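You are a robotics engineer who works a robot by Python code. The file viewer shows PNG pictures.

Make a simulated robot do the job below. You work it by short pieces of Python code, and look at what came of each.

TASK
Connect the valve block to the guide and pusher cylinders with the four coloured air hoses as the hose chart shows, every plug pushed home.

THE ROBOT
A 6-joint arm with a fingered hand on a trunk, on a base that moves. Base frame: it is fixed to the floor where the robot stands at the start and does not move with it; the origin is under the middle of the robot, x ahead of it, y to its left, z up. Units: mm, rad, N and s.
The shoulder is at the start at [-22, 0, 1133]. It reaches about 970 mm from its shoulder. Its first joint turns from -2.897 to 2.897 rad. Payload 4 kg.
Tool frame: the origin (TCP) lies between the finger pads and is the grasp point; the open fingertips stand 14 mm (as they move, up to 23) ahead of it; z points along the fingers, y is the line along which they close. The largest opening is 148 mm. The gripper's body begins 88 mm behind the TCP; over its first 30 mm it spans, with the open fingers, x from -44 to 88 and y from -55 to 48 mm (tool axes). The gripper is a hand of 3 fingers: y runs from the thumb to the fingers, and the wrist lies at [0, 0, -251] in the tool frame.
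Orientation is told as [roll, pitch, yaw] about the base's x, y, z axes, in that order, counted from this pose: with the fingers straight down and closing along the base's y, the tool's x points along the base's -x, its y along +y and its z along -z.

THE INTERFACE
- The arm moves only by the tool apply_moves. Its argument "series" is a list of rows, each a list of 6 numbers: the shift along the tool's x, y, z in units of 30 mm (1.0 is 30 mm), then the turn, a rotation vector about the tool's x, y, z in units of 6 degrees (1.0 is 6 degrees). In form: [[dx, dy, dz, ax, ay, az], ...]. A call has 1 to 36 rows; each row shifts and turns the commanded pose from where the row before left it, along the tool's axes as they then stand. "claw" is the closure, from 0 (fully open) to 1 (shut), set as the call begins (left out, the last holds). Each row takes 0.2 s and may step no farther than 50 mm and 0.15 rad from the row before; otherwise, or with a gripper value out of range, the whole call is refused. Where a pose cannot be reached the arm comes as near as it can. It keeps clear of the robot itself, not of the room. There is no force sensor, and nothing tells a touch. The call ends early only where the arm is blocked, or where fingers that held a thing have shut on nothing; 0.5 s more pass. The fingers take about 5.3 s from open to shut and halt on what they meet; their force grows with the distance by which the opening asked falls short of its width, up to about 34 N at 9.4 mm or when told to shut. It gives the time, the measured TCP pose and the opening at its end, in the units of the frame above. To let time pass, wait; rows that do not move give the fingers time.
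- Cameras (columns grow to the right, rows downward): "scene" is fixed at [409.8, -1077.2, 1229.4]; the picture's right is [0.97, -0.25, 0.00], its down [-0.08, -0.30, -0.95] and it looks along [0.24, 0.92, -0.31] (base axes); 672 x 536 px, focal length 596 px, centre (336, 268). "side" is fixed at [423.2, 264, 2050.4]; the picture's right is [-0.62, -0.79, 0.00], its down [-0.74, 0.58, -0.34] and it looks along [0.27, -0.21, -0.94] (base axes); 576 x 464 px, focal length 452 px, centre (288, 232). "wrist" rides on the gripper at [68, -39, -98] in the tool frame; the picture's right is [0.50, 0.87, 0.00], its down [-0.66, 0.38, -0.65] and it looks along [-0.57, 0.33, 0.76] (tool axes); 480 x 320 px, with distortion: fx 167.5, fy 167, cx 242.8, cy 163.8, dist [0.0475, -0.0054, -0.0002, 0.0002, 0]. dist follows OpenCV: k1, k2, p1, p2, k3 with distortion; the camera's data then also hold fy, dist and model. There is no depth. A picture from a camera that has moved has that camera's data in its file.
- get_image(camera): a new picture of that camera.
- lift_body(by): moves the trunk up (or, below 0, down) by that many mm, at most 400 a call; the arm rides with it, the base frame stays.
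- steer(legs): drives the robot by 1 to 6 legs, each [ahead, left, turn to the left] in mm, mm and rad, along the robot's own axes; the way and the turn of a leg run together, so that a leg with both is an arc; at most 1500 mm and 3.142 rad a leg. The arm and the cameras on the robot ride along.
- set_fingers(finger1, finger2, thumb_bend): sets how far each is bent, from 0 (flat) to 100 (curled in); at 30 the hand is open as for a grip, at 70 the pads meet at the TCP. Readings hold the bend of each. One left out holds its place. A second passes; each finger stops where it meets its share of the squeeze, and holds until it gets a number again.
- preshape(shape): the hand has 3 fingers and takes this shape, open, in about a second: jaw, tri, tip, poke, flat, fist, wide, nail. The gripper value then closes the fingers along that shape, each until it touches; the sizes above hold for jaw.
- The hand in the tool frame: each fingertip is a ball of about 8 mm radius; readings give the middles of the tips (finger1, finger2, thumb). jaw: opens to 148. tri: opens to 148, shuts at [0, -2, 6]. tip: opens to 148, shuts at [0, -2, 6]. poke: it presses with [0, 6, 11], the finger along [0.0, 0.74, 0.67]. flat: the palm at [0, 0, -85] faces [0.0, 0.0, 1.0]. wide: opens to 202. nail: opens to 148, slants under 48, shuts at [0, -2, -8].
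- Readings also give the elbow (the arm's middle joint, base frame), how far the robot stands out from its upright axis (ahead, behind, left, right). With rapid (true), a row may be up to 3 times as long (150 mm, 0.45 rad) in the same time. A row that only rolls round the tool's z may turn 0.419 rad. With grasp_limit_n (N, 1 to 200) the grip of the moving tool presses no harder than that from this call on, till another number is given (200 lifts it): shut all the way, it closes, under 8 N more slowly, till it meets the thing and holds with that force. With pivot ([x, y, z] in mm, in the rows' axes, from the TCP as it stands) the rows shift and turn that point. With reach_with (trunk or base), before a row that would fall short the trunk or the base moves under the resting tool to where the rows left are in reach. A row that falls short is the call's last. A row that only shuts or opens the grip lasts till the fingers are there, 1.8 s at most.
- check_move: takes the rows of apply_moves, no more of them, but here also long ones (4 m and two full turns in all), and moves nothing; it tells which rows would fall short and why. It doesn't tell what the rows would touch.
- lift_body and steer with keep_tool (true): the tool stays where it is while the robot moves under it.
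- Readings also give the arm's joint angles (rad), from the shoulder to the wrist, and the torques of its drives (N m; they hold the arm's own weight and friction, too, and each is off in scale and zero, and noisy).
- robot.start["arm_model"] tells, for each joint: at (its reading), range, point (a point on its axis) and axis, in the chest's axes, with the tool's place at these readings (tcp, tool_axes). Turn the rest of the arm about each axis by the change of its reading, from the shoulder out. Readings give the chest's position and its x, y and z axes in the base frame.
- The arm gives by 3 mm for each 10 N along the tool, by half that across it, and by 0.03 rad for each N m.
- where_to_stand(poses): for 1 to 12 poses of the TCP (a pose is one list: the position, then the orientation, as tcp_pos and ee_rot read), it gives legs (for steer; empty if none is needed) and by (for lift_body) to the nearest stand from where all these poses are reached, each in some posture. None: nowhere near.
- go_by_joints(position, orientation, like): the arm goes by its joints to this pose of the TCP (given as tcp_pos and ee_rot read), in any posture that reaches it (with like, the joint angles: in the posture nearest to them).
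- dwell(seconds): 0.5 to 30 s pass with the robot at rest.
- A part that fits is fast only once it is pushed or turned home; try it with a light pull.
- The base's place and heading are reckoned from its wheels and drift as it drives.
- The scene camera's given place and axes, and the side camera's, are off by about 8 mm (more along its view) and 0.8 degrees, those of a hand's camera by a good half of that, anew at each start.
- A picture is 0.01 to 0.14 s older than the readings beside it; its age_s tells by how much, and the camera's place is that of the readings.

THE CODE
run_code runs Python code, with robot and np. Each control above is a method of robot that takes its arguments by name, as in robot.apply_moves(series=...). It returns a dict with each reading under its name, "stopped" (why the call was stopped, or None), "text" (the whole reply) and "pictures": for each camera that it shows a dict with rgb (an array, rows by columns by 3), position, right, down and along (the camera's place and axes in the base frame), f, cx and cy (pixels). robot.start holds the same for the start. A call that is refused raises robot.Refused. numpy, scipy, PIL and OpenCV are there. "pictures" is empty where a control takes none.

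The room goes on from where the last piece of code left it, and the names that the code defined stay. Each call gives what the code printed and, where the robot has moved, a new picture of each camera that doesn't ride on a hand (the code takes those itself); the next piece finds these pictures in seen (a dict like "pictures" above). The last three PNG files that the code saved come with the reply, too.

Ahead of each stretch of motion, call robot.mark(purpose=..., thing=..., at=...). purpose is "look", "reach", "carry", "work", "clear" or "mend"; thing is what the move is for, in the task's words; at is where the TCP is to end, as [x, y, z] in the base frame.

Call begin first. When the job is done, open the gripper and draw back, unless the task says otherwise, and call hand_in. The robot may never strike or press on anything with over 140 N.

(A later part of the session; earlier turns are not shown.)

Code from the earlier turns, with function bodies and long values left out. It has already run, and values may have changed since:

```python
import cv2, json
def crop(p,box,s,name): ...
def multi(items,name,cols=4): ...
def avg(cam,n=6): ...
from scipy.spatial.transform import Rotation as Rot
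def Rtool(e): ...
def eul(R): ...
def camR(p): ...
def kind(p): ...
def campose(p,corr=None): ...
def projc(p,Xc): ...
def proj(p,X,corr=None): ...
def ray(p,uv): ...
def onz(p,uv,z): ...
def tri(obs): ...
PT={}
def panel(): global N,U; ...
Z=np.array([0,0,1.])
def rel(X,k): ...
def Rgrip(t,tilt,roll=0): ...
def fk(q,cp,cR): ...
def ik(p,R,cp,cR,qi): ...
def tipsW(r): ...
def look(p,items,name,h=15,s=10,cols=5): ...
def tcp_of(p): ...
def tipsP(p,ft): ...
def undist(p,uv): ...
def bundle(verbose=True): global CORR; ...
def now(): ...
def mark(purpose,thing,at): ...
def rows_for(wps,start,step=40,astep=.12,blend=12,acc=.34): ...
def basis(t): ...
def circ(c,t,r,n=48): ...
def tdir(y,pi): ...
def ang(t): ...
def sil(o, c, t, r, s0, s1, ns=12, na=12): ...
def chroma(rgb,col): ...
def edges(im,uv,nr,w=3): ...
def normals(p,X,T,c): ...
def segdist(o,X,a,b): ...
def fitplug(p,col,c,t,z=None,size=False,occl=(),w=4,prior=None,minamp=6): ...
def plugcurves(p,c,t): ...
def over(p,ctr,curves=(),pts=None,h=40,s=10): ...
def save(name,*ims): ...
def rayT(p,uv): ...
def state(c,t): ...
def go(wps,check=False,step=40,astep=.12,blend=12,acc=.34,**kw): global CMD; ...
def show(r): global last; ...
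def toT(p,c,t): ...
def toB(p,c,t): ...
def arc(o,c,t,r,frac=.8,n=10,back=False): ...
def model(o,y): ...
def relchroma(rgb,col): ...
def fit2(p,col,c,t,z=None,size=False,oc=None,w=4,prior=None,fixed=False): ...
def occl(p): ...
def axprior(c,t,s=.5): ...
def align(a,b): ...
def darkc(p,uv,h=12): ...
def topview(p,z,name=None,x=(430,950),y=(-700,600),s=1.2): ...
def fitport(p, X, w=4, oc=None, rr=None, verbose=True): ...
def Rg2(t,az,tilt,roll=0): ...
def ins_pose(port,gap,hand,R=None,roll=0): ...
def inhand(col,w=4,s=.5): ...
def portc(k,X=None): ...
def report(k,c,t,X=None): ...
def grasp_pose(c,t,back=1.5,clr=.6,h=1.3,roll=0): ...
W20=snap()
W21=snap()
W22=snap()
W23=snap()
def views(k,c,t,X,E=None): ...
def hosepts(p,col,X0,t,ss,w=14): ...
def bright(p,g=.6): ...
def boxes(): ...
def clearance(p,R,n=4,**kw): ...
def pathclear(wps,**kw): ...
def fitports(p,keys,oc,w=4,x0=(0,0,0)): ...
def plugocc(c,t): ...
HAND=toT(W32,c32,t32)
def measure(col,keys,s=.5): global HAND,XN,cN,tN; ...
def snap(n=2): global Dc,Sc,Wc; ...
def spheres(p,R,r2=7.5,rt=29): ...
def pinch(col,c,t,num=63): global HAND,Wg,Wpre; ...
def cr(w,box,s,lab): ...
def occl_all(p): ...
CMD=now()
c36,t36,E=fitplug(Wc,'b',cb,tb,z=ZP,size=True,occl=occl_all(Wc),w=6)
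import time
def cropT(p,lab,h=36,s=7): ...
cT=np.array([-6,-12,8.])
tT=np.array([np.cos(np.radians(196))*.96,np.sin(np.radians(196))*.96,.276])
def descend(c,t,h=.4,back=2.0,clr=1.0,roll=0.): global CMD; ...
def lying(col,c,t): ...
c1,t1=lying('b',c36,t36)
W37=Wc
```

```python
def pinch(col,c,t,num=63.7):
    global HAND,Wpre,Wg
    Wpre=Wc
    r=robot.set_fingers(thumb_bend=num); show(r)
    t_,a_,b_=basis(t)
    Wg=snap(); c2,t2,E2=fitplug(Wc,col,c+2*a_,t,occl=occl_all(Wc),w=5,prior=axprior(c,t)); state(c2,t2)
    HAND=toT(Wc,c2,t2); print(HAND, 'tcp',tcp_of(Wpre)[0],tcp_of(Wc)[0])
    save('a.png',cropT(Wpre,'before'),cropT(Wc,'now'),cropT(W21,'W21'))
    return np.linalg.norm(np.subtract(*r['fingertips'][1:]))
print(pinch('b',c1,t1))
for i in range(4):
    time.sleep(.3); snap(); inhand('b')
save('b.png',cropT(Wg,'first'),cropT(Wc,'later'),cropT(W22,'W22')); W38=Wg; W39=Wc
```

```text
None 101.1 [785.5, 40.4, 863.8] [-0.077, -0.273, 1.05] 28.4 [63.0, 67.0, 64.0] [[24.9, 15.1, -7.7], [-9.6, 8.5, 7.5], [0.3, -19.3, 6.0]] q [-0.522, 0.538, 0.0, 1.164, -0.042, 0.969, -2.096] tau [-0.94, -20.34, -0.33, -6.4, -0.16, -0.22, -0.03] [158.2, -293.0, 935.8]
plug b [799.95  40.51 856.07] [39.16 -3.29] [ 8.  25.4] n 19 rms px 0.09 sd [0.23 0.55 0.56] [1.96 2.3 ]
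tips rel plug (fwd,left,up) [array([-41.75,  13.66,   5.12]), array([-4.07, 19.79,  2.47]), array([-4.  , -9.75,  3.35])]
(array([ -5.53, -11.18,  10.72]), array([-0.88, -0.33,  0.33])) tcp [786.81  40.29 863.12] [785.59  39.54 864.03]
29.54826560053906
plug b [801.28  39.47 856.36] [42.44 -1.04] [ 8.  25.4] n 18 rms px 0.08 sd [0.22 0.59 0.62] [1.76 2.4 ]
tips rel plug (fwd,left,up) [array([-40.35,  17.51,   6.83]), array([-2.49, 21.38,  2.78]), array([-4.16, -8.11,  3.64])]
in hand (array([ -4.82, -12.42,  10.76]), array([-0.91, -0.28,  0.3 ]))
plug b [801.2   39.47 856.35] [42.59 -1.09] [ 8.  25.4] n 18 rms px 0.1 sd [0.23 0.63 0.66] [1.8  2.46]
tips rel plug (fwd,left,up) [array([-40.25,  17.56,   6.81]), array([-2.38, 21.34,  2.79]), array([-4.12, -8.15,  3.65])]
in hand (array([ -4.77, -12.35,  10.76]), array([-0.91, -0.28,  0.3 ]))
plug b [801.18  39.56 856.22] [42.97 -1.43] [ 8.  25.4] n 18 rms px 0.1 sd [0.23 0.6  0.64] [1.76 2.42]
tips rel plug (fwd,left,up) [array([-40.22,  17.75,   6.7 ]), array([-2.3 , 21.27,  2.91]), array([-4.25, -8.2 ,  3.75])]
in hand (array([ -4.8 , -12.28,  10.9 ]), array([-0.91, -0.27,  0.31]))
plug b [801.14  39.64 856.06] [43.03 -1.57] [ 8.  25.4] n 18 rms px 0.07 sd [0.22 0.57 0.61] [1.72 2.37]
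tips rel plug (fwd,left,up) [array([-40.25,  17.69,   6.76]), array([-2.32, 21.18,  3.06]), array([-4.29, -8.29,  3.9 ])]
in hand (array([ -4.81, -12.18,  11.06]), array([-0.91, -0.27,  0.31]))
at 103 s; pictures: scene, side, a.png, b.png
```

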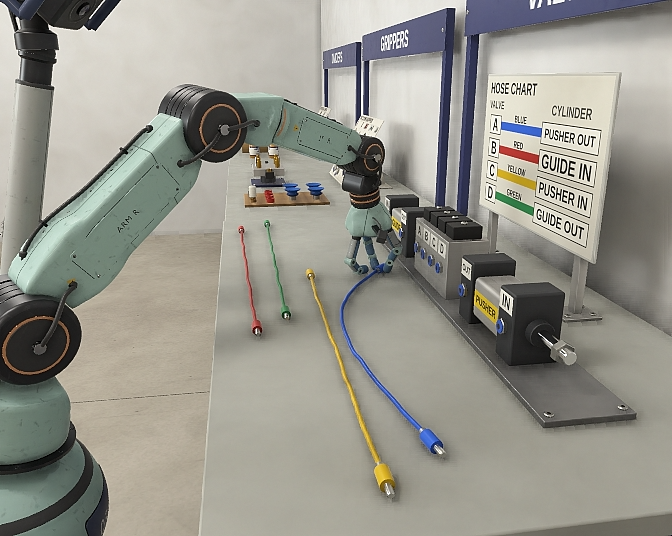

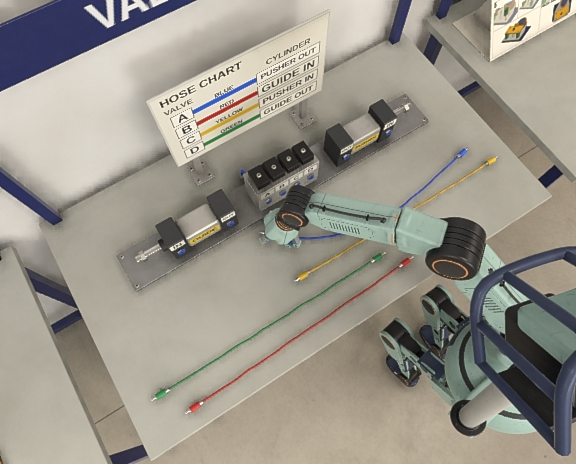

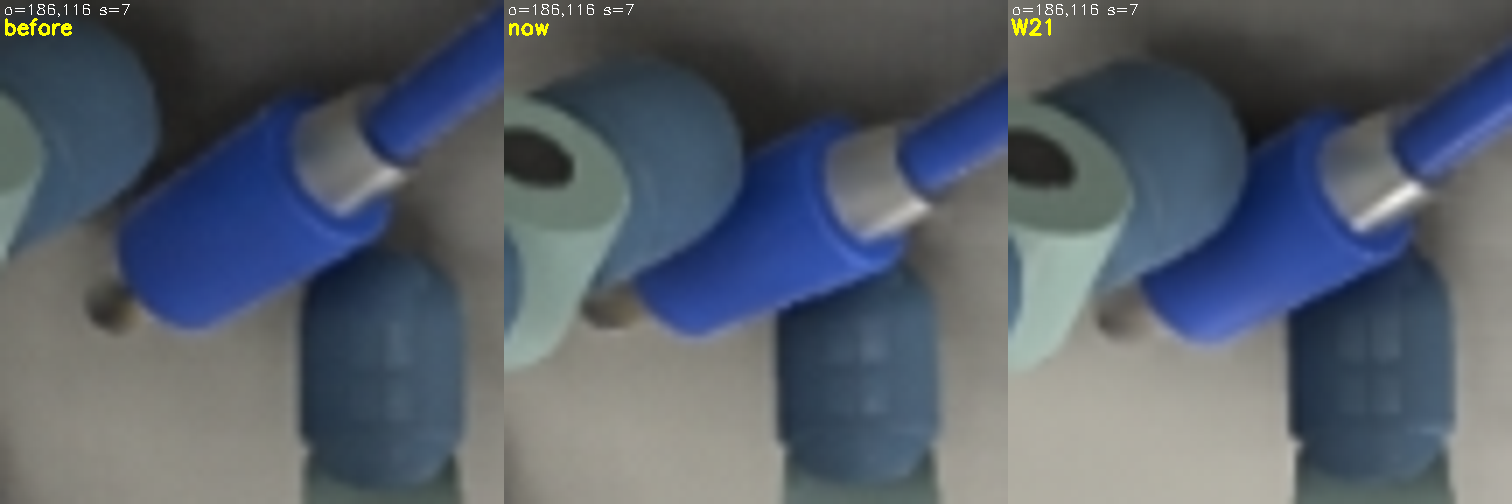

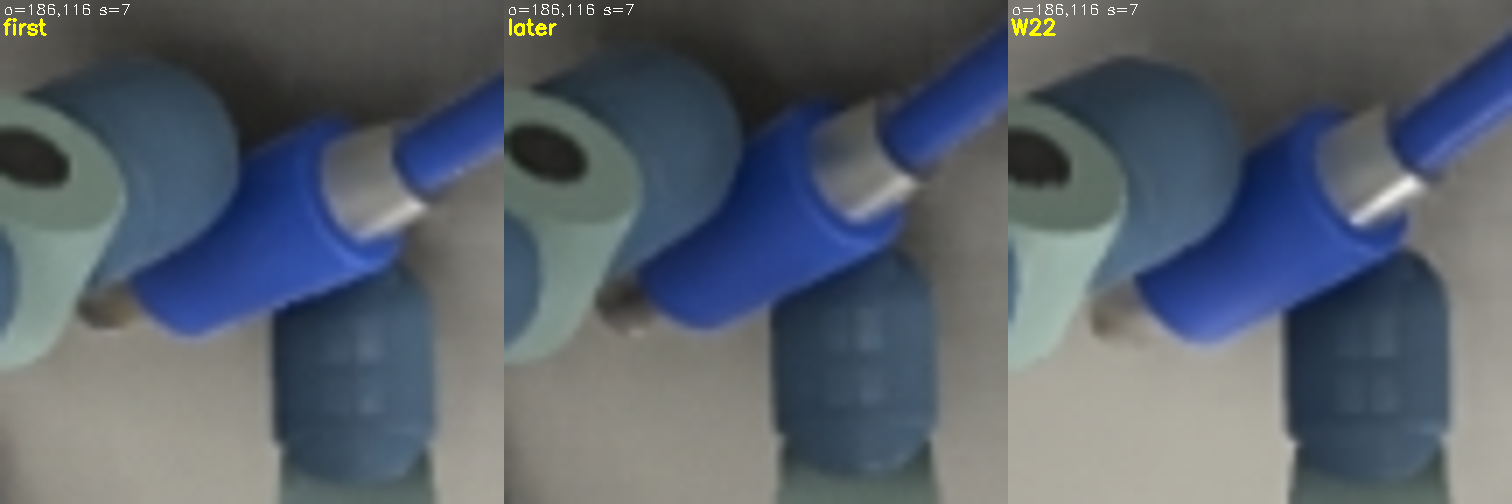

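```python
p,R=CMD
mark('carry','blue hose plug',p+[0,0,6])
go([(p+[0,0,6],R)],step=8)
for i in range(3):
    snap(); inhand('b'); 
    if i==0: W40=Wc
    time.sleep(.3)
save('a.png',cropT(W39,'on bench'),cropT(W40,'lifted'),cropT(Wc,'later')); W41=Wc
print({k:v for k,v in robot.get_image(camera='wrist').items() if k!='pictures'})
```

```text
None 104.1 [786.9, 40.0, 868.5] [-0.076, -0.272, 1.049] 36.4 [63.0, 70.0, 59.0] [[24.9, 15.1, -7.7], [-8.1, -0.1, 7.7], [-0.2, -27.9, 6.2]] q [-0.52, 0.536, 0.0, 1.157, -0.042, 0.981, -2.096] tau [-1.52, -22.12, -0.37, -8.38, 0.02, -0.34, 0.0] [158.5, -293.0, 935.8]
3 rows; err [-1.25 -0.31 -0.96] [ 0.25 -0.14  0.19]
plug b [802.86  37.66 858.32] [43.95  1.21] [ 8.  25.4] n 24 rms px 0.15 sd [0.18 0.44 0.42] [0.91 1.52]
tips rel plug (fwd,left,up) [array([-39.82,  20.01,   9.21]), array([-1.18, 14.26,  3.66]), array([ -1.69, -14.64,   5.09])]
in hand (array([ -4.44, -13.88,  11.55]), array([-0.93, -0.26,  0.26]))
plug b [802.82  37.57 858.33] [43.08  2.64] [ 8.  25.4] n 24 rms px 0.33 sd [0.17 0.42 0.4 ] [0.95 1.6 ]
tips rel plug (fwd,left,up) [array([-39.8 ,  19.43,  10.2 ]), array([-1.22, 14.27,  3.69]), array([ -1.25, -14.64,   5.11])]
in hand (array([ -4.35, -13.89,  11.51]), array([-0.93, -0.28,  0.24]))
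plug b [802.82  37.74 858.18] [43.64  2.22] [ 8.  25.4] n 24 rms px 0.29 sd [0.18 0.46 0.44] [0.91 1.54]
tips rel plug (fwd,left,up) [array([-39.79,  19.71,  10.06]), array([-1.22, 14.17,  3.83]), array([ -1.54, -14.74,   5.26])]
in hand (array([ -4.45, -13.8 ,  11.7 ]), array([-0.93, -0.27,  0.24]))
{'stopped': None, 'text': 'taken', 'taken': ''}
at 104 s; pictures: scene, side, a.png
```

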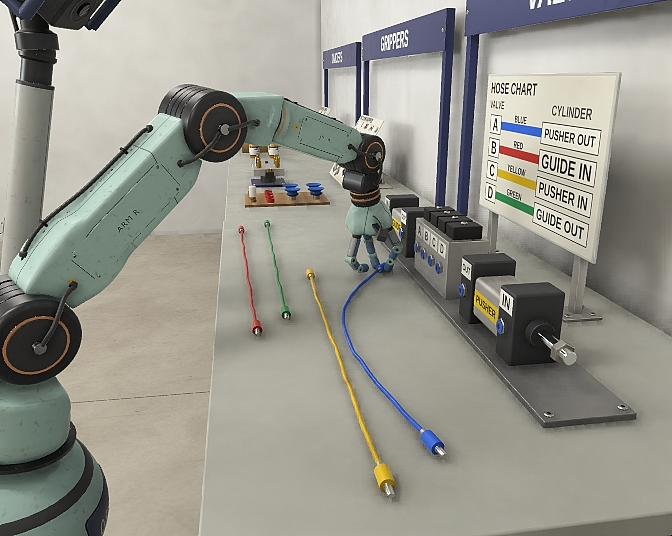

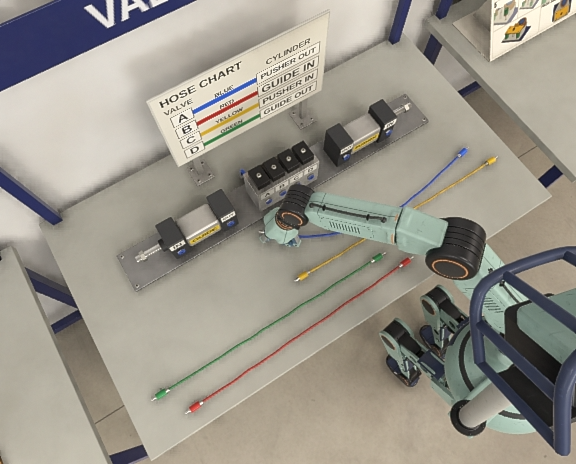

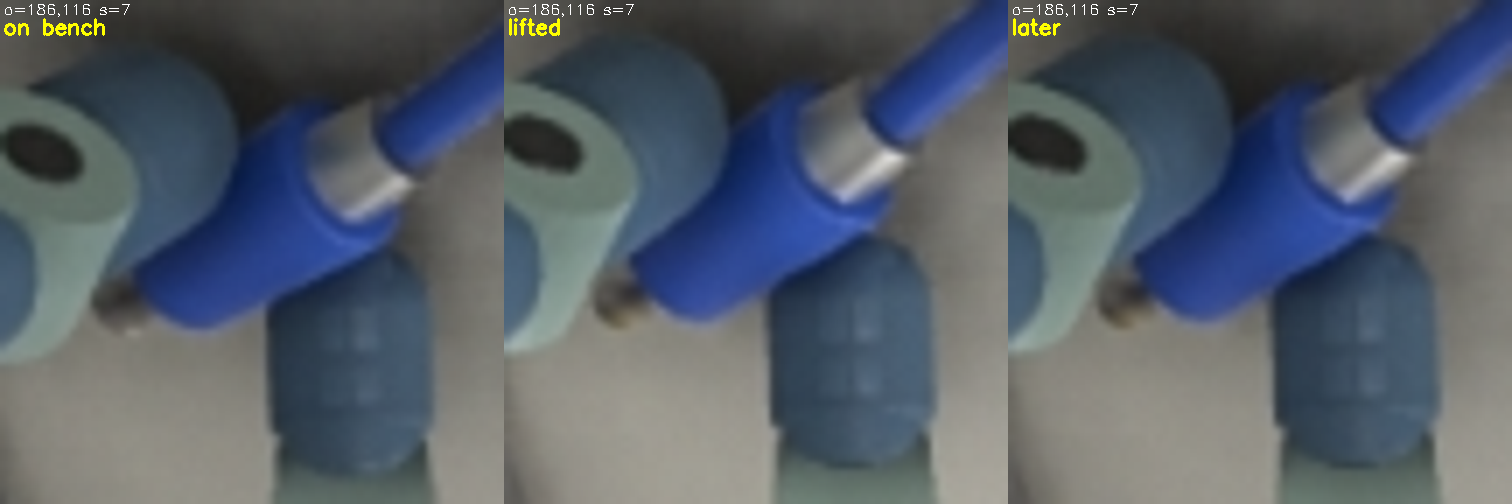

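```python
p,R=CMD; pn,Rn=now(); print(p,pn)
mark('mend','blue hose plug',pn-[0,0,3.5])
go([(np.r_[p[:2],863.2],R)],step=8)
show(robot.set_fingers(finger2=70.3,thumb_bend=57))
c1,t1=lying('b',np.array([802.6,37.8,856.5]),t1); W42=Wc
save('b.png',cropT(W20,'W20'),cropT(W42,'now'))
```

```text
[787.79  39.15 868.12] [786.54  38.84 867.16]
None 105.3 [786.8, 39.9, 864.7] [-0.076, -0.274, 1.049] 24.8 [63.0, 67.0, 64.0] [[24.9, 15.1, -7.7], [-8.9, 12.0, 7.3], [1.0, -13.8, 2.2]] q [-0.52, 0.536, 0.0, 1.168, -0.04, 0.969, -2.096] tau [-1.34, -20.47, -0.21, -6.96, -0.09, -0.28, -0.02] [158.3, -293.0, 935.8]
2 rows; err [-2.33  0.37  1.84] [ 0.17 -0.17  0.14]
None 107.1 [786.5, 40.0, 864.3] [-0.081, -0.272, 1.05] 48.7 [63.0, 71.0, 56.0] [[24.9, 15.1, -7.7], [-6.9, -3.0, 5.6], [0.2, -40.7, 9.4]] q [-0.522, 0.536, 0.0, 1.169, -0.047, 0.967, -2.093] tau [-2.06, -20.82, -0.06, -6.34, 0.17, -0.07, 0.06] [158.4, -293.1, 935.8]
plug b [802.63  36.89 857.46] [43.71  0.  ] [ 8.  25.4] n 27 rms px 0.54 sd [0.22 0.48 0.39] [0.5  0.11]
tips rel plug (fwd,left,up) [array([-39.52,  20.85,   6.46]), array([-1.69, 12.09,  3.66]), array([  2.67, -26.12,   1.01])]
in tool (free depth) (array([ -4.18, -14.79,   9.6 ]), array([-0.92, -0.26,  0.28]))
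at 107 s; pictures: scene, side, a.png, b.png
```

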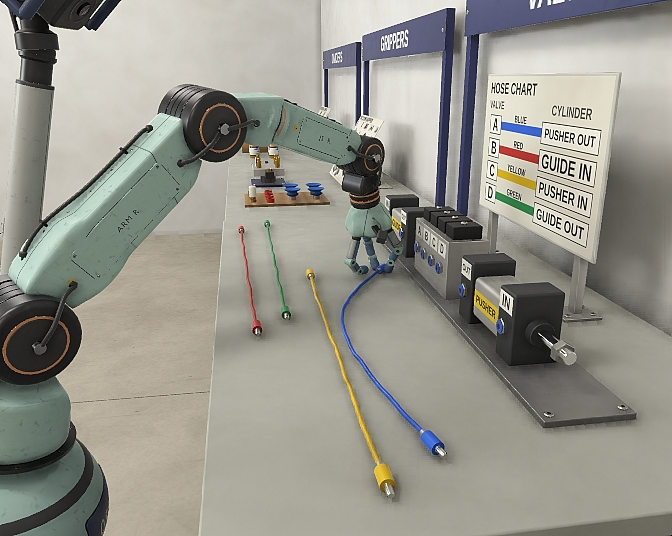

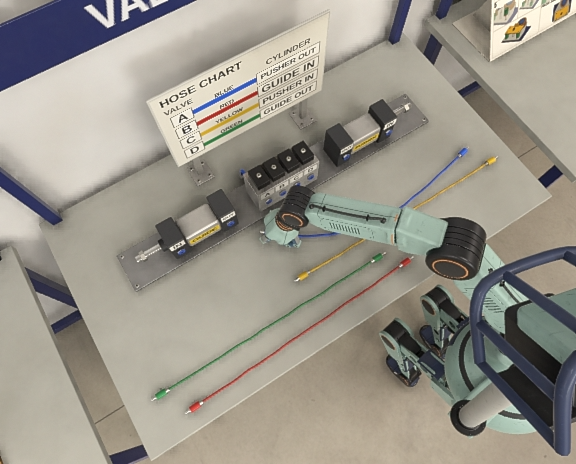

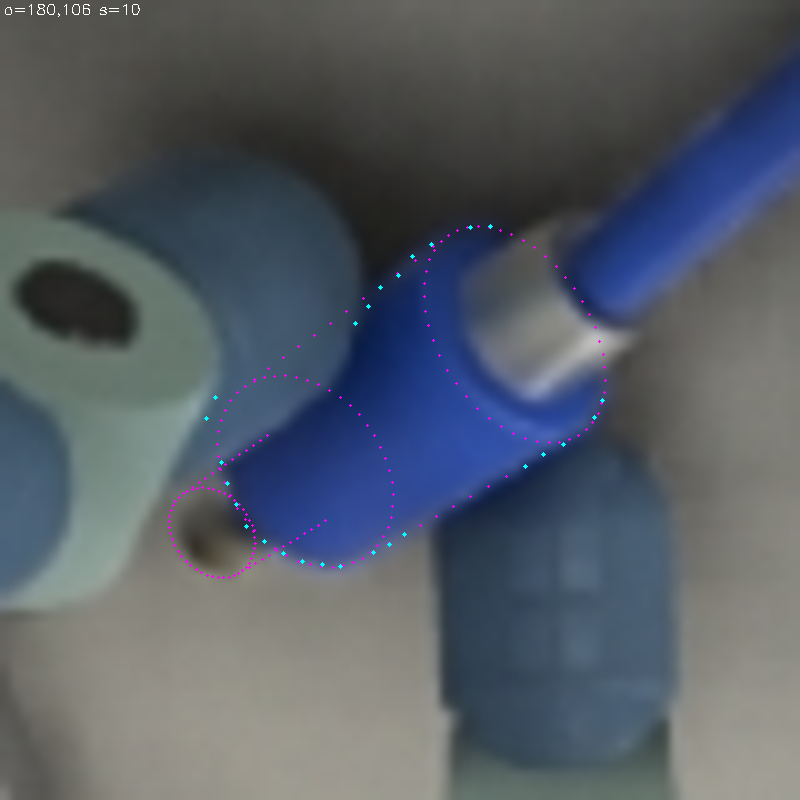

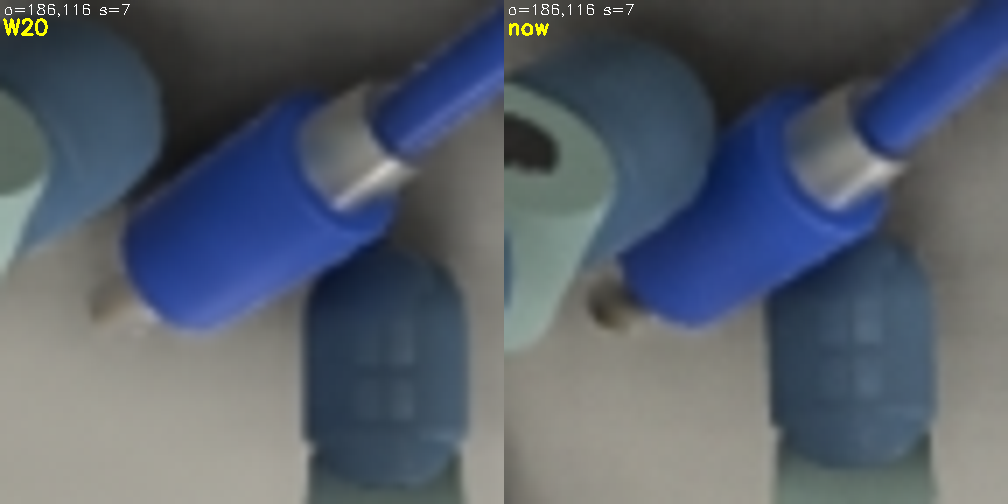

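```python
ims=[]
for i in range(2):
    show(robot.dwell(seconds=.5)); snap(); ims.append(cropT(Wc,str(i))); inhand('b')
save('a.png',*ims,cropT(W23,'W23'))
```

```text
None 108.0 [785.1, 39.0, 863.4] [-0.079, -0.271, 1.048] 50.8 [63.0, 71.0, 54.0] [[24.9, 15.1, -7.7], [-7.0, -2.1, 4.5], [0.2, -43.5, 8.2]] q [-0.522, 0.536, 0.0, 1.169, -0.044, 0.967, -2.094] tau [-1.62, -20.9, -0.3, -6.92, 0.08, -0.17, 0.07] [158.3, -293.0, 935.8]
plug b [804.28  34.65 855.69] [46.55 -0.76] [ 8.  25.4] n 39 rms px 0.29 sd [0.23 0.52 0.49] [0.67 1.39]
tips rel plug (fwd,left,up) [array([-39.25,  25.35,   6.91]), array([-2.28, 15.64,  5.61]), array([  0.88, -26.37,   3.46])]
in hand (array([ -4.  , -17.35,  10.8 ]), array([-0.93, -0.21,  0.29]))
None 109.4 [785.5, 38.7, 863.8] [-0.079, -0.271, 1.048] 52.4 [63.0, 71.0, 54.0] [[24.9, 15.1, -7.7], [-6.6, -2.5, 6.1], [-0.3, -45.0, 9.0]] q [-0.52, 0.536, 0.0, 1.169, -0.044, 0.967, -2.096] tau [-1.64, -20.62, -0.41, -6.35, 0.21, -0.04, 0.08] [158.3, -293.1, 935.8]
plug b [802.67  36.47 856.97] [45.67 -0.45] [ 8.  25.4] n 29 rms px 0.54 sd [0.18 0.42 0.41] [0.72 1.34]
tips rel plug (fwd,left,up) [array([-39.19,  23.47,   6.27]), array([-1.9 , 13.86,  3.09]), array([  2.79, -28.94,   2.01])]
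in hand (array([ -4.17, -16.13,   9.78]), array([-0.93, -0.23,  0.29]))
at 110 s; pictures: scene, side, a.png
```

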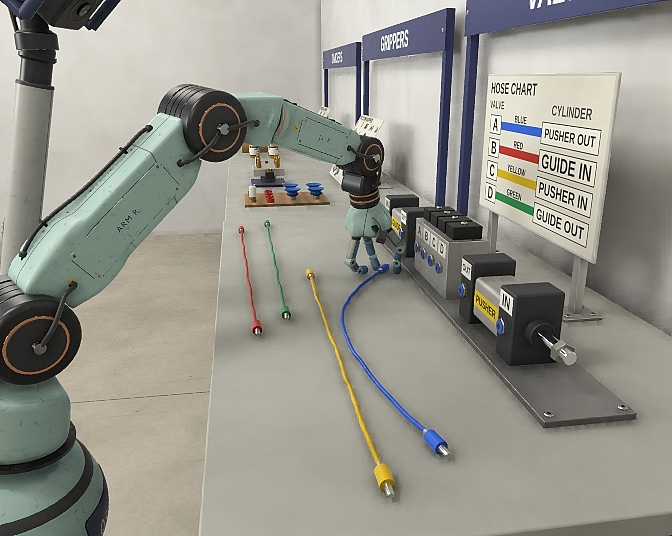

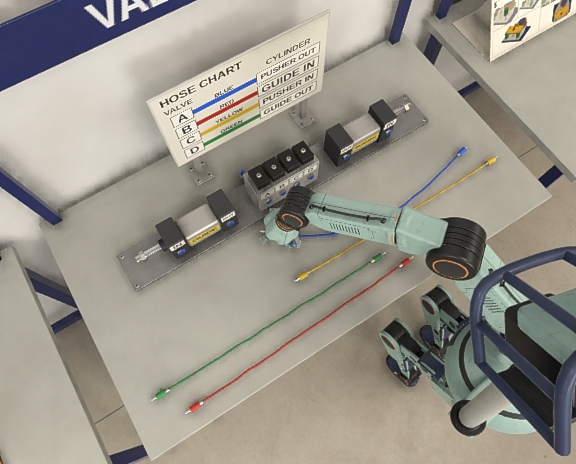

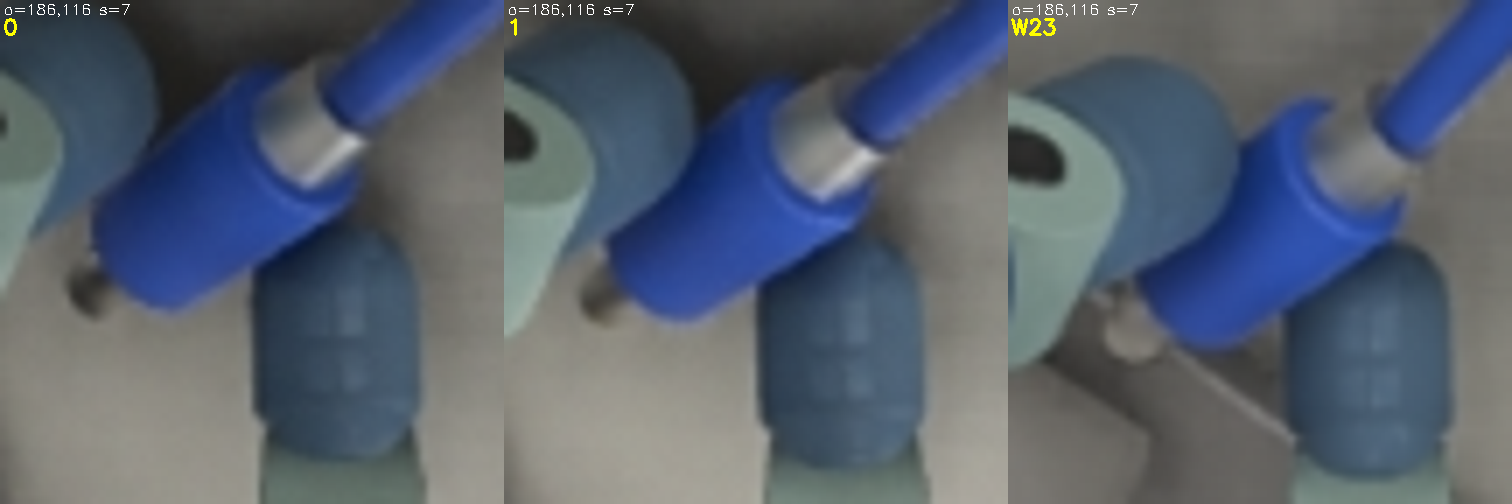

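```python
show(robot.set_fingers(finger2=67,thumb_bend=54))
p,R=CMD
go([(p+[0,0,5.5],R)],step=8)
c1,t1=lying('b',np.array([803.6,36,856.5]),t1); W43=Wc
save('b.png',cropT(W20,'W20'),cropT(W43,'now'))
```

```text
None 111.7 [785.5, 39.9, 862.6] [-0.076, -0.273, 1.049] 44.7 [63.0, 66.0, 54.0] [[24.9, 15.1, -7.7], [-15.1, 7.1, 5.8], [0.2, -37.6, 5.5]] q [-0.52, 0.538, 0.0, 1.169, -0.042, 0.967, -2.096] tau [-1.45, -22.53, -0.2, -8.0, 0.0, -0.32, 0.0] [158.5, -293.0, 935.8]
None 112.5 [785.2, 40.0, 869.3] [-0.076, -0.273, 1.049] 44.7 [63.0, 67.0, 54.0] [[24.9, 15.1, -7.7], [-12.6, 7.5, 6.2], [0.2, -37.6, 5.5]] q [-0.522, 0.532, 0.0, 1.161, -0.042, 0.979, -2.094] tau [-1.6, -22.17, -0.43, -8.18, 0.01, -0.24, 0.01] [158.4, -293.0, 935.8]
3 rows; err [-2.63  1.1  -0.79] [0.13 0.02 0.1 ]
plug b [801.26  38.93 856.25] [46.87 -0.01] [ 8.  25.4] n 40 rms px 0.13 sd [0.19 0.4  0.34] [0.38 0.11]
tips rel plug (fwd,left,up) [array([-38.67,  21.99,  11.28]), array([ 1.93, 22.64,  8.5 ]), array([ -0.89, -24.15,   9.12])]
in tool (free depth) (array([ -3.53, -13.55,  14.16]), array([-0.94, -0.21,  0.28]))
at 113 s; pictures: scene, side, a.png, b.png
```

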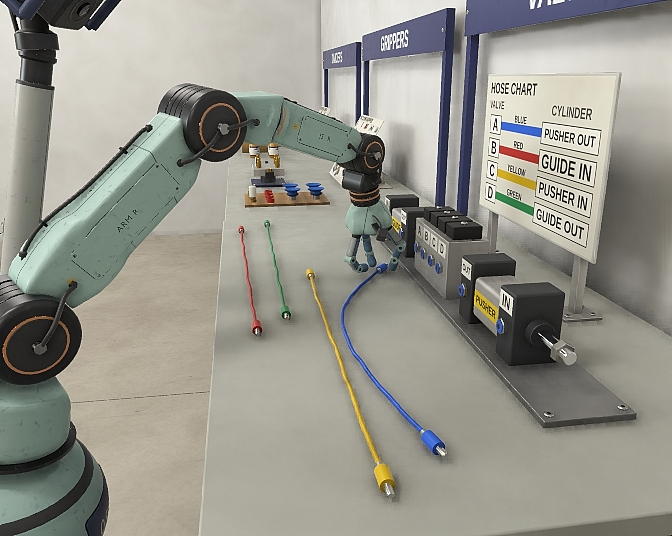

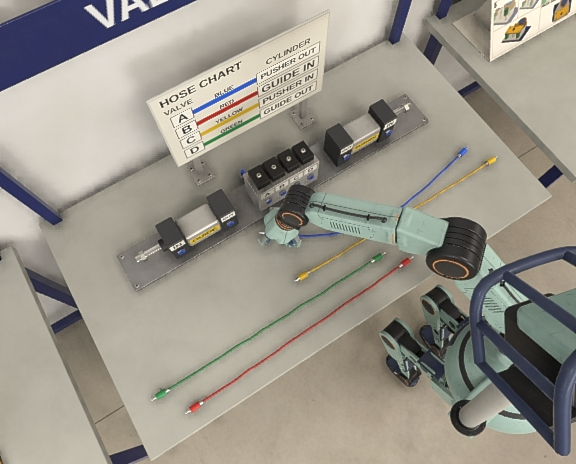

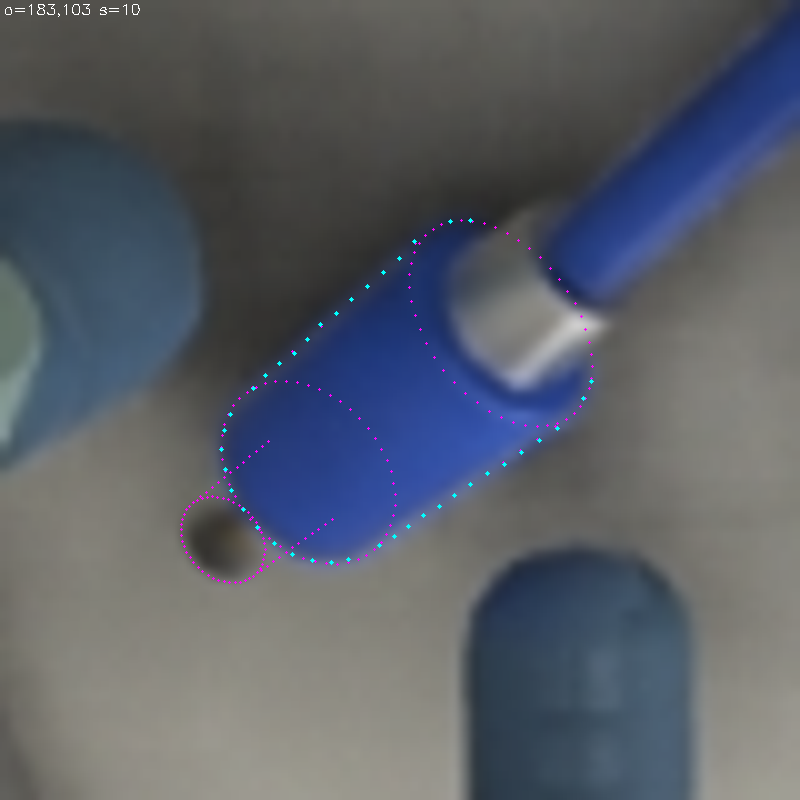

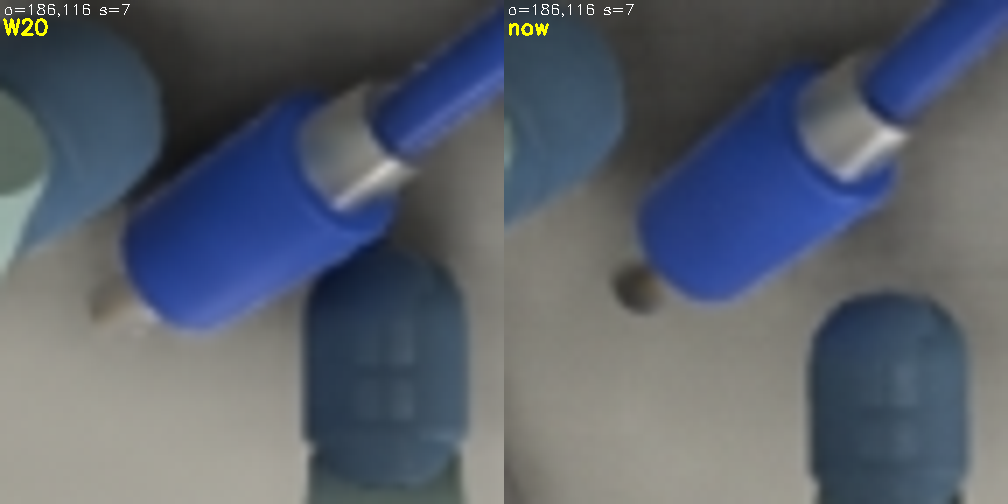

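```python
show(robot.set_fingers(finger2=70.3,thumb_bend=57))
p,R=CMD
R2=Rot.from_euler('z',np.radians(1.5)).as_matrix()@R
go([(np.r_[p[:2],863.6]+[.3,-.3,0],R2)],step=8)
c1,t1=lying('b',c1,t1); W44=Wc
save('b.png',cropT(W20,'W20'),cropT(W44,'now'))
```

```text
None 113.4 [785.1, 38.9, 869.8] [-0.076, -0.273, 1.049] 41.4 [63.0, 70.0, 56.0] [[24.9, 15.1, -7.7], [-6.7, 4.4, 5.3], [0.4, -33.7, 6.6]] q [-0.522, 0.532, 0.0, 1.159, -0.042, 0.983, -2.094] tau [-1.37, -22.17, -0.15, -7.9, 0.02, -0.33, 0.0] [158.5, -293.0, 935.8]
None 114.1 [785.5, 40.0, 865.6] [-0.075, -0.273, 1.074] 41.4 [63.0, 70.0, 56.0] [[24.9, 15.1, -7.7], [-6.7, 4.4, 5.3], [0.4, -33.7, 6.6]] q [-0.52, 0.539, 0.0, 1.159, -0.033, 0.976, -2.128] tau [-1.33, -22.01, -0.38, -8.12, 0.11, -0.27, -0.03] [158.5, -293.0, 935.8]
2 rows; err [-2.11  0.77  0.83] [ 0.13 -0.02  0.17]
plug b [801.8   37.48 856.32] [47.1 -0. ] [ 8.  25.4] n 40 rms px 0.14 sd [0.18 0.38 0.32] [0.37 0.11]
tips rel plug (fwd,left,up) [array([-38.05,  21.72,   7.72]), array([-2.5 , 18.89,  4.48]), array([  0.03, -19.8 ,   4.19])]
in tool (free depth) (array([ -3.26, -14.17,  10.45]), array([-0.93, -0.23,  0.28]))
at 114 s; pictures: scene, side, a.png, b.png
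```

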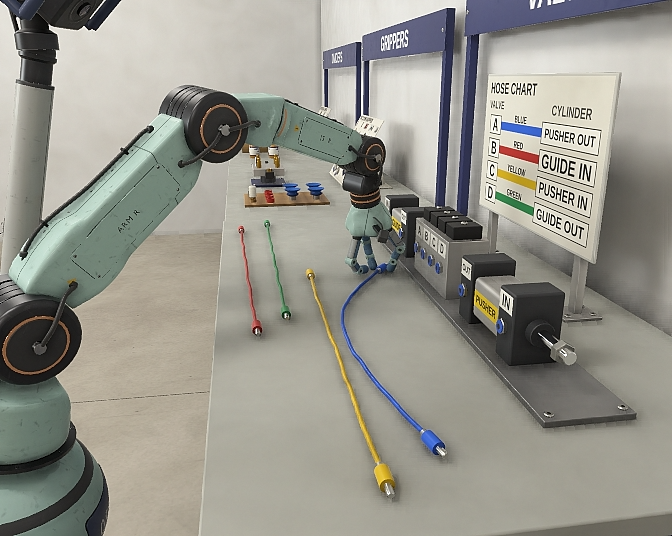

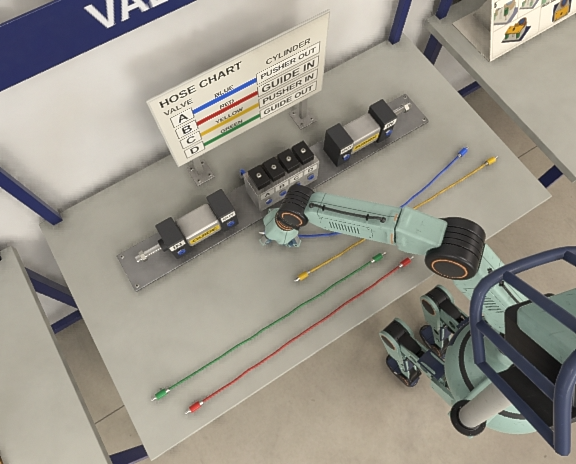

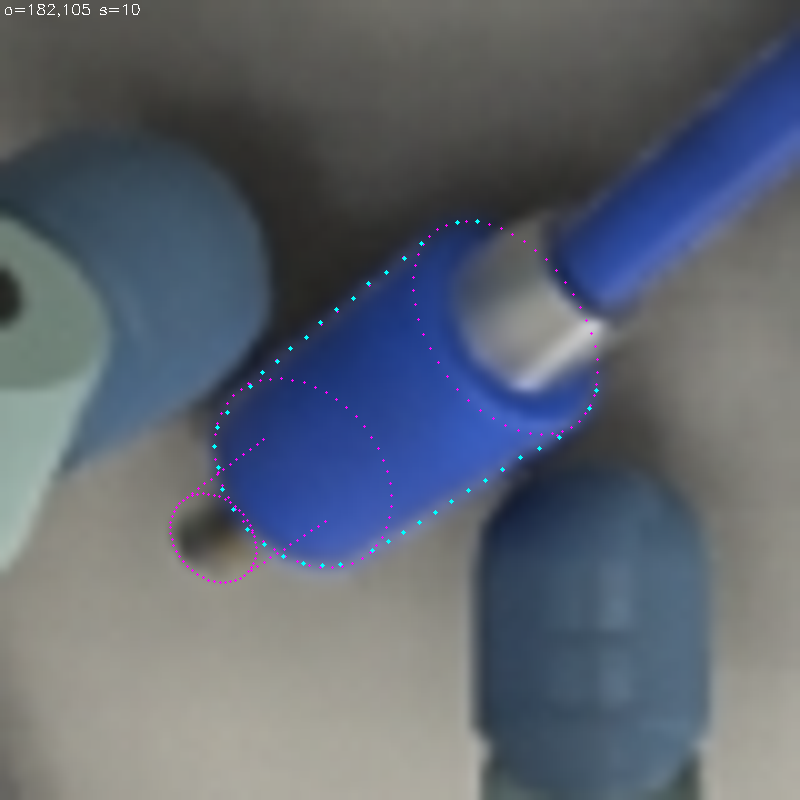

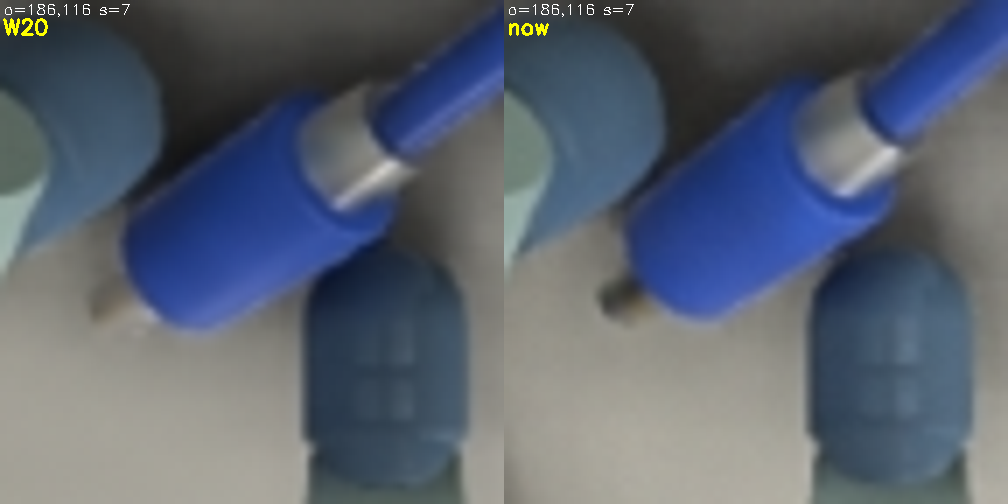

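```python
print(pinch('b',c1,t1))
p,R=CMD
mark('carry','blue hose plug',p+[0,0,8])
go([(p+[0,0,8],R)],step=10)
for i in range(3):
    snap(); inhand('b'); 
    if i==0: W45=Wc
    time.sleep(.2)
save('b.png',cropT(W45,'lifted'),cropT(Wc,'later'),cropT(W23,'W23')); W46=Wc
```

```text
None 115.4 [785.4, 40.0, 865.6] [-0.075, -0.273, 1.074] 29.3 [63.0, 69.0, 64.0] [[24.9, 15.1, -7.7], [-8.0, 6.9, 5.3], [0.3, -19.1, 5.5]] q [-0.52, 0.539, 0.0, 1.159, -0.033, 0.976, -2.128] tau [-1.61, -21.97, -0.21, -7.89, 0.1, -0.36, 0.03] [158.5, -292.9, 935.8]
plug b [797.15  41.83 859.29] [ 58.2  -19.77] [ 8.  25.4] n 19 rms px 0.21 sd [0.23 0.58 0.51] [1.16 1.17]
tips rel plug (fwd,left,up) [array([-34.02,  22.5 ,  -7.17]), array([ 0.42, 15.45,  1.94]), array([ -5.92, -10.96,  -0.83])]
(array([-5.64, -8.32,  7.58]), array([-0.81, -0.01,  0.58])) tcp [785.98  39.62 864.43] [785.87  39.63 864.44]
27.293405797005253
None 116.3 [787.4, 39.7, 872.5] [-0.075, -0.273, 1.074] 30.2 [63.0, 69.0, 63.0] [[24.9, 15.1, -7.7], [-8.2, 4.9, 6.2], [-0.2, -20.7, 6.1]] q [-0.518, 0.534, 0.0, 1.147, -0.031, 0.995, -2.129] tau [-1.52, -22.08, -0.18, -8.19, 0.01, -0.26, 0.02] [158.5, -293.0, 935.8]
3 rows; err [-2.06  0.3  -0.03] [ 0.14 -0.12  0.23]
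plug b [796.47  41.01 864.63] [42.25 -0.36] [ 8.  25.4] n 21 rms px 0.11 sd [0.15 0.36 0.32] [1.12 1.43]
tips rel plug (fwd,left,up) [array([-38.5 ,  11.83,   6.26]), array([-1.36, 13.01,  2.79]), array([ -0.65, -13.8 ,   2.71])]
in hand (array([-4.48, -7.62,  9.08]), array([-0.91, -0.31,  0.28]))
plug b [796.45  41.04 864.54] [41.45  0.25] [ 8.  25.4] n 22 rms px 0.17 sd [0.14 0.36 0.32] [1.13 1.42]
tips rel plug (fwd,left,up) [array([-38.59,  11.25,   6.76]), array([-1.51, 12.95,  2.9 ]), array([ -0.42, -13.85,   2.81])]
in hand (array([-4.47, -7.58,  9.17]), array([-0.9 , -0.33,  0.27]))
plug b [796.46  41.04 864.53] [41.13  0.78] [ 8.  25.4] n 22 rms px 0.18 sd [0.14 0.36 0.32] [1.2  1.53]
tips rel plug (fwd,left,up) [array([-38.6 ,  11.03,   7.13]), array([-1.57, 12.95,  2.93]), array([ -0.33, -13.84,   2.82])]
in hand (array([-4.48, -7.59,  9.18]), array([-0.91, -0.33,  0.26]))
at 117 s; pictures: scene, side, a.png, b.png
```

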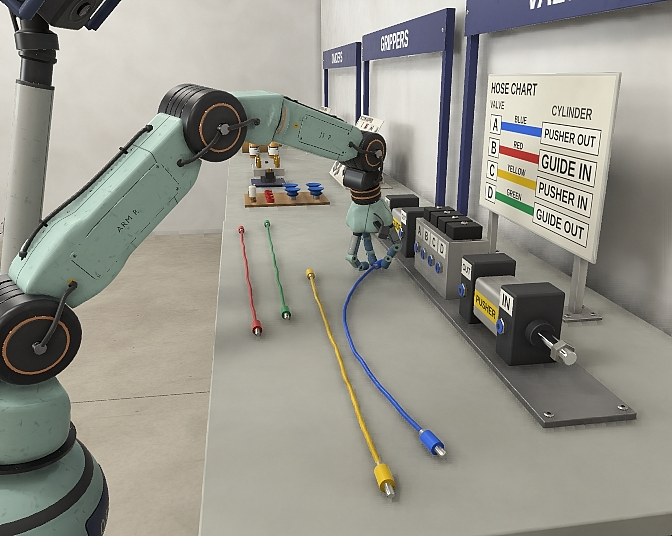

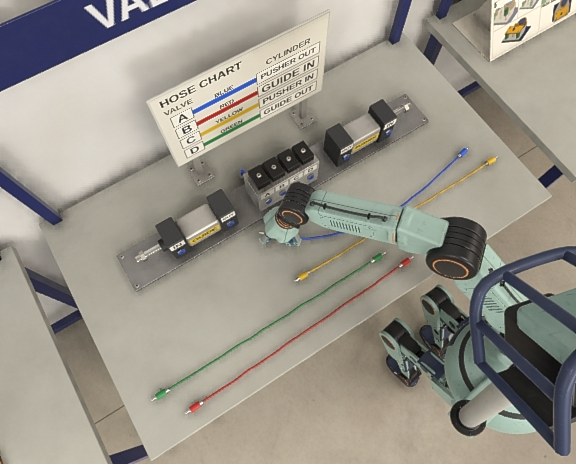

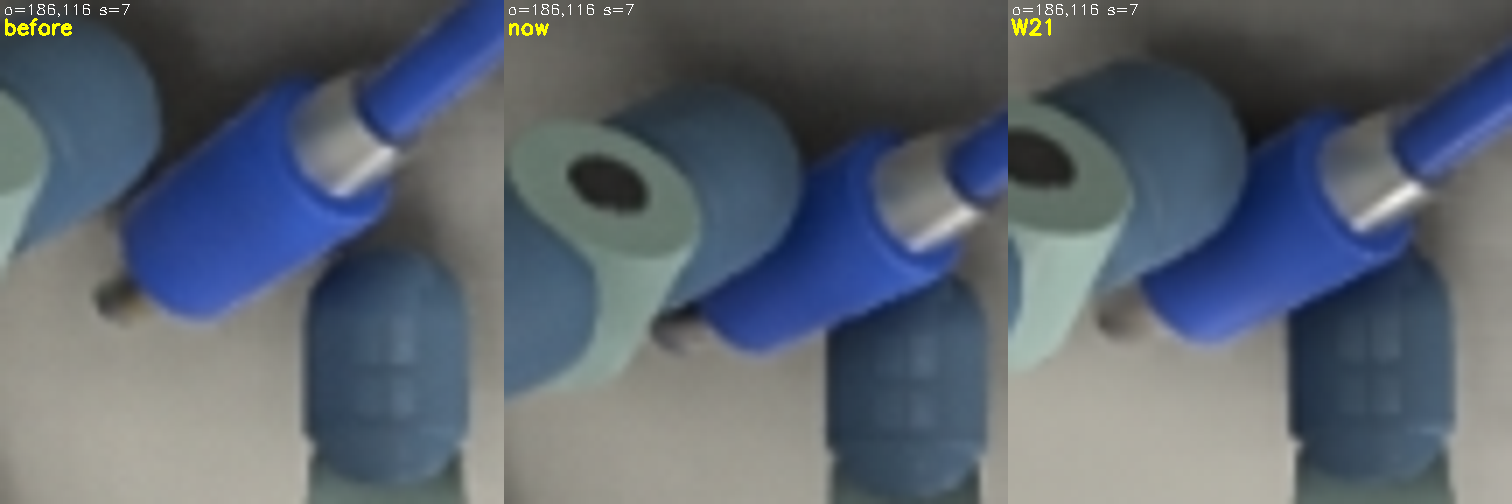

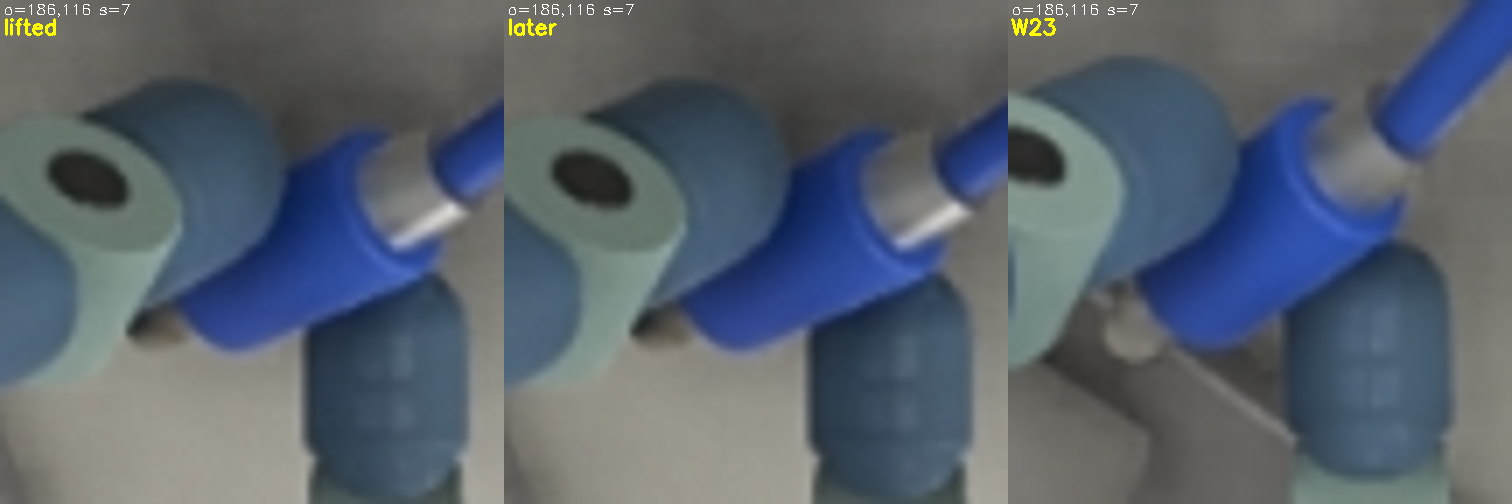

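```python
HAND=(np.array([-4.48,-7.6,9.15]),np.array([-.905,-.32,.272])/np.linalg.norm([-.905,-.32,.272]))
pI,RI_=ins_pose(PT['A'],22,HAND); pH,_=ins_pose(PT['A'],-14.2,HAND,RI_)
print(pI,clearance(pH,RI_,rt=21,r2=9.5))
pL=np.r_[pI[:2],884.]
mark('carry','blue hose plug',ins_pose(PT['A'],3,HAND)[0])
go([(pL,RI_)],step=40,astep=.12)
snap(); inhand('b'); W47=Wc
save('a.png',cropT(W46,'before'),cropT(Wc,'turned'),cropT(W23,'W23'))
```

```text
[800.55   3.09 917.78] [(5.2, 'Ttip', 'A'), (5.7, 'F2tip', 'A'), (6.8, 'F2dip', 'valve'), (7.1, 'F2pip', 'valve')]
None 118.6 [796.6, 3.6, 886.7] [-0.087, -0.262, 0.257] 30.5 [63.0, 69.0, 63.0] [[24.9, 15.1, -7.7], [-8.4, 5.2, 5.9], [-0.2, -20.7, 6.1]] q [-0.557, 0.538, 0.0, 1.11, -0.309, 1.089, -1.169] tau [-1.61, -22.39, -0.17, -7.85, -0.26, -0.17, 0.05] [158.5, -292.9, 935.8]
9 rows; err [-2.77  1.17  1.4 ] [0.24 0.   0.22]
plug b [806.48  -2.21 878.13] [-5.21  2.97] [ 8.  25.4] n 21 rms px 0.11 sd [0.45 0.27 0.46] [1.2 1.7]
tips rel plug (fwd,left,up) [array([-38.37,  11.62,   8.94]), array([-1.52, 13.37,  3.39]), array([ -0.62, -13.78,   3.29])]
in hand (array([-4.65, -7.67,  9.5 ]), array([-0.92, -0.32,  0.22]))
at 119 s; pictures: scene, side, a.png
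```

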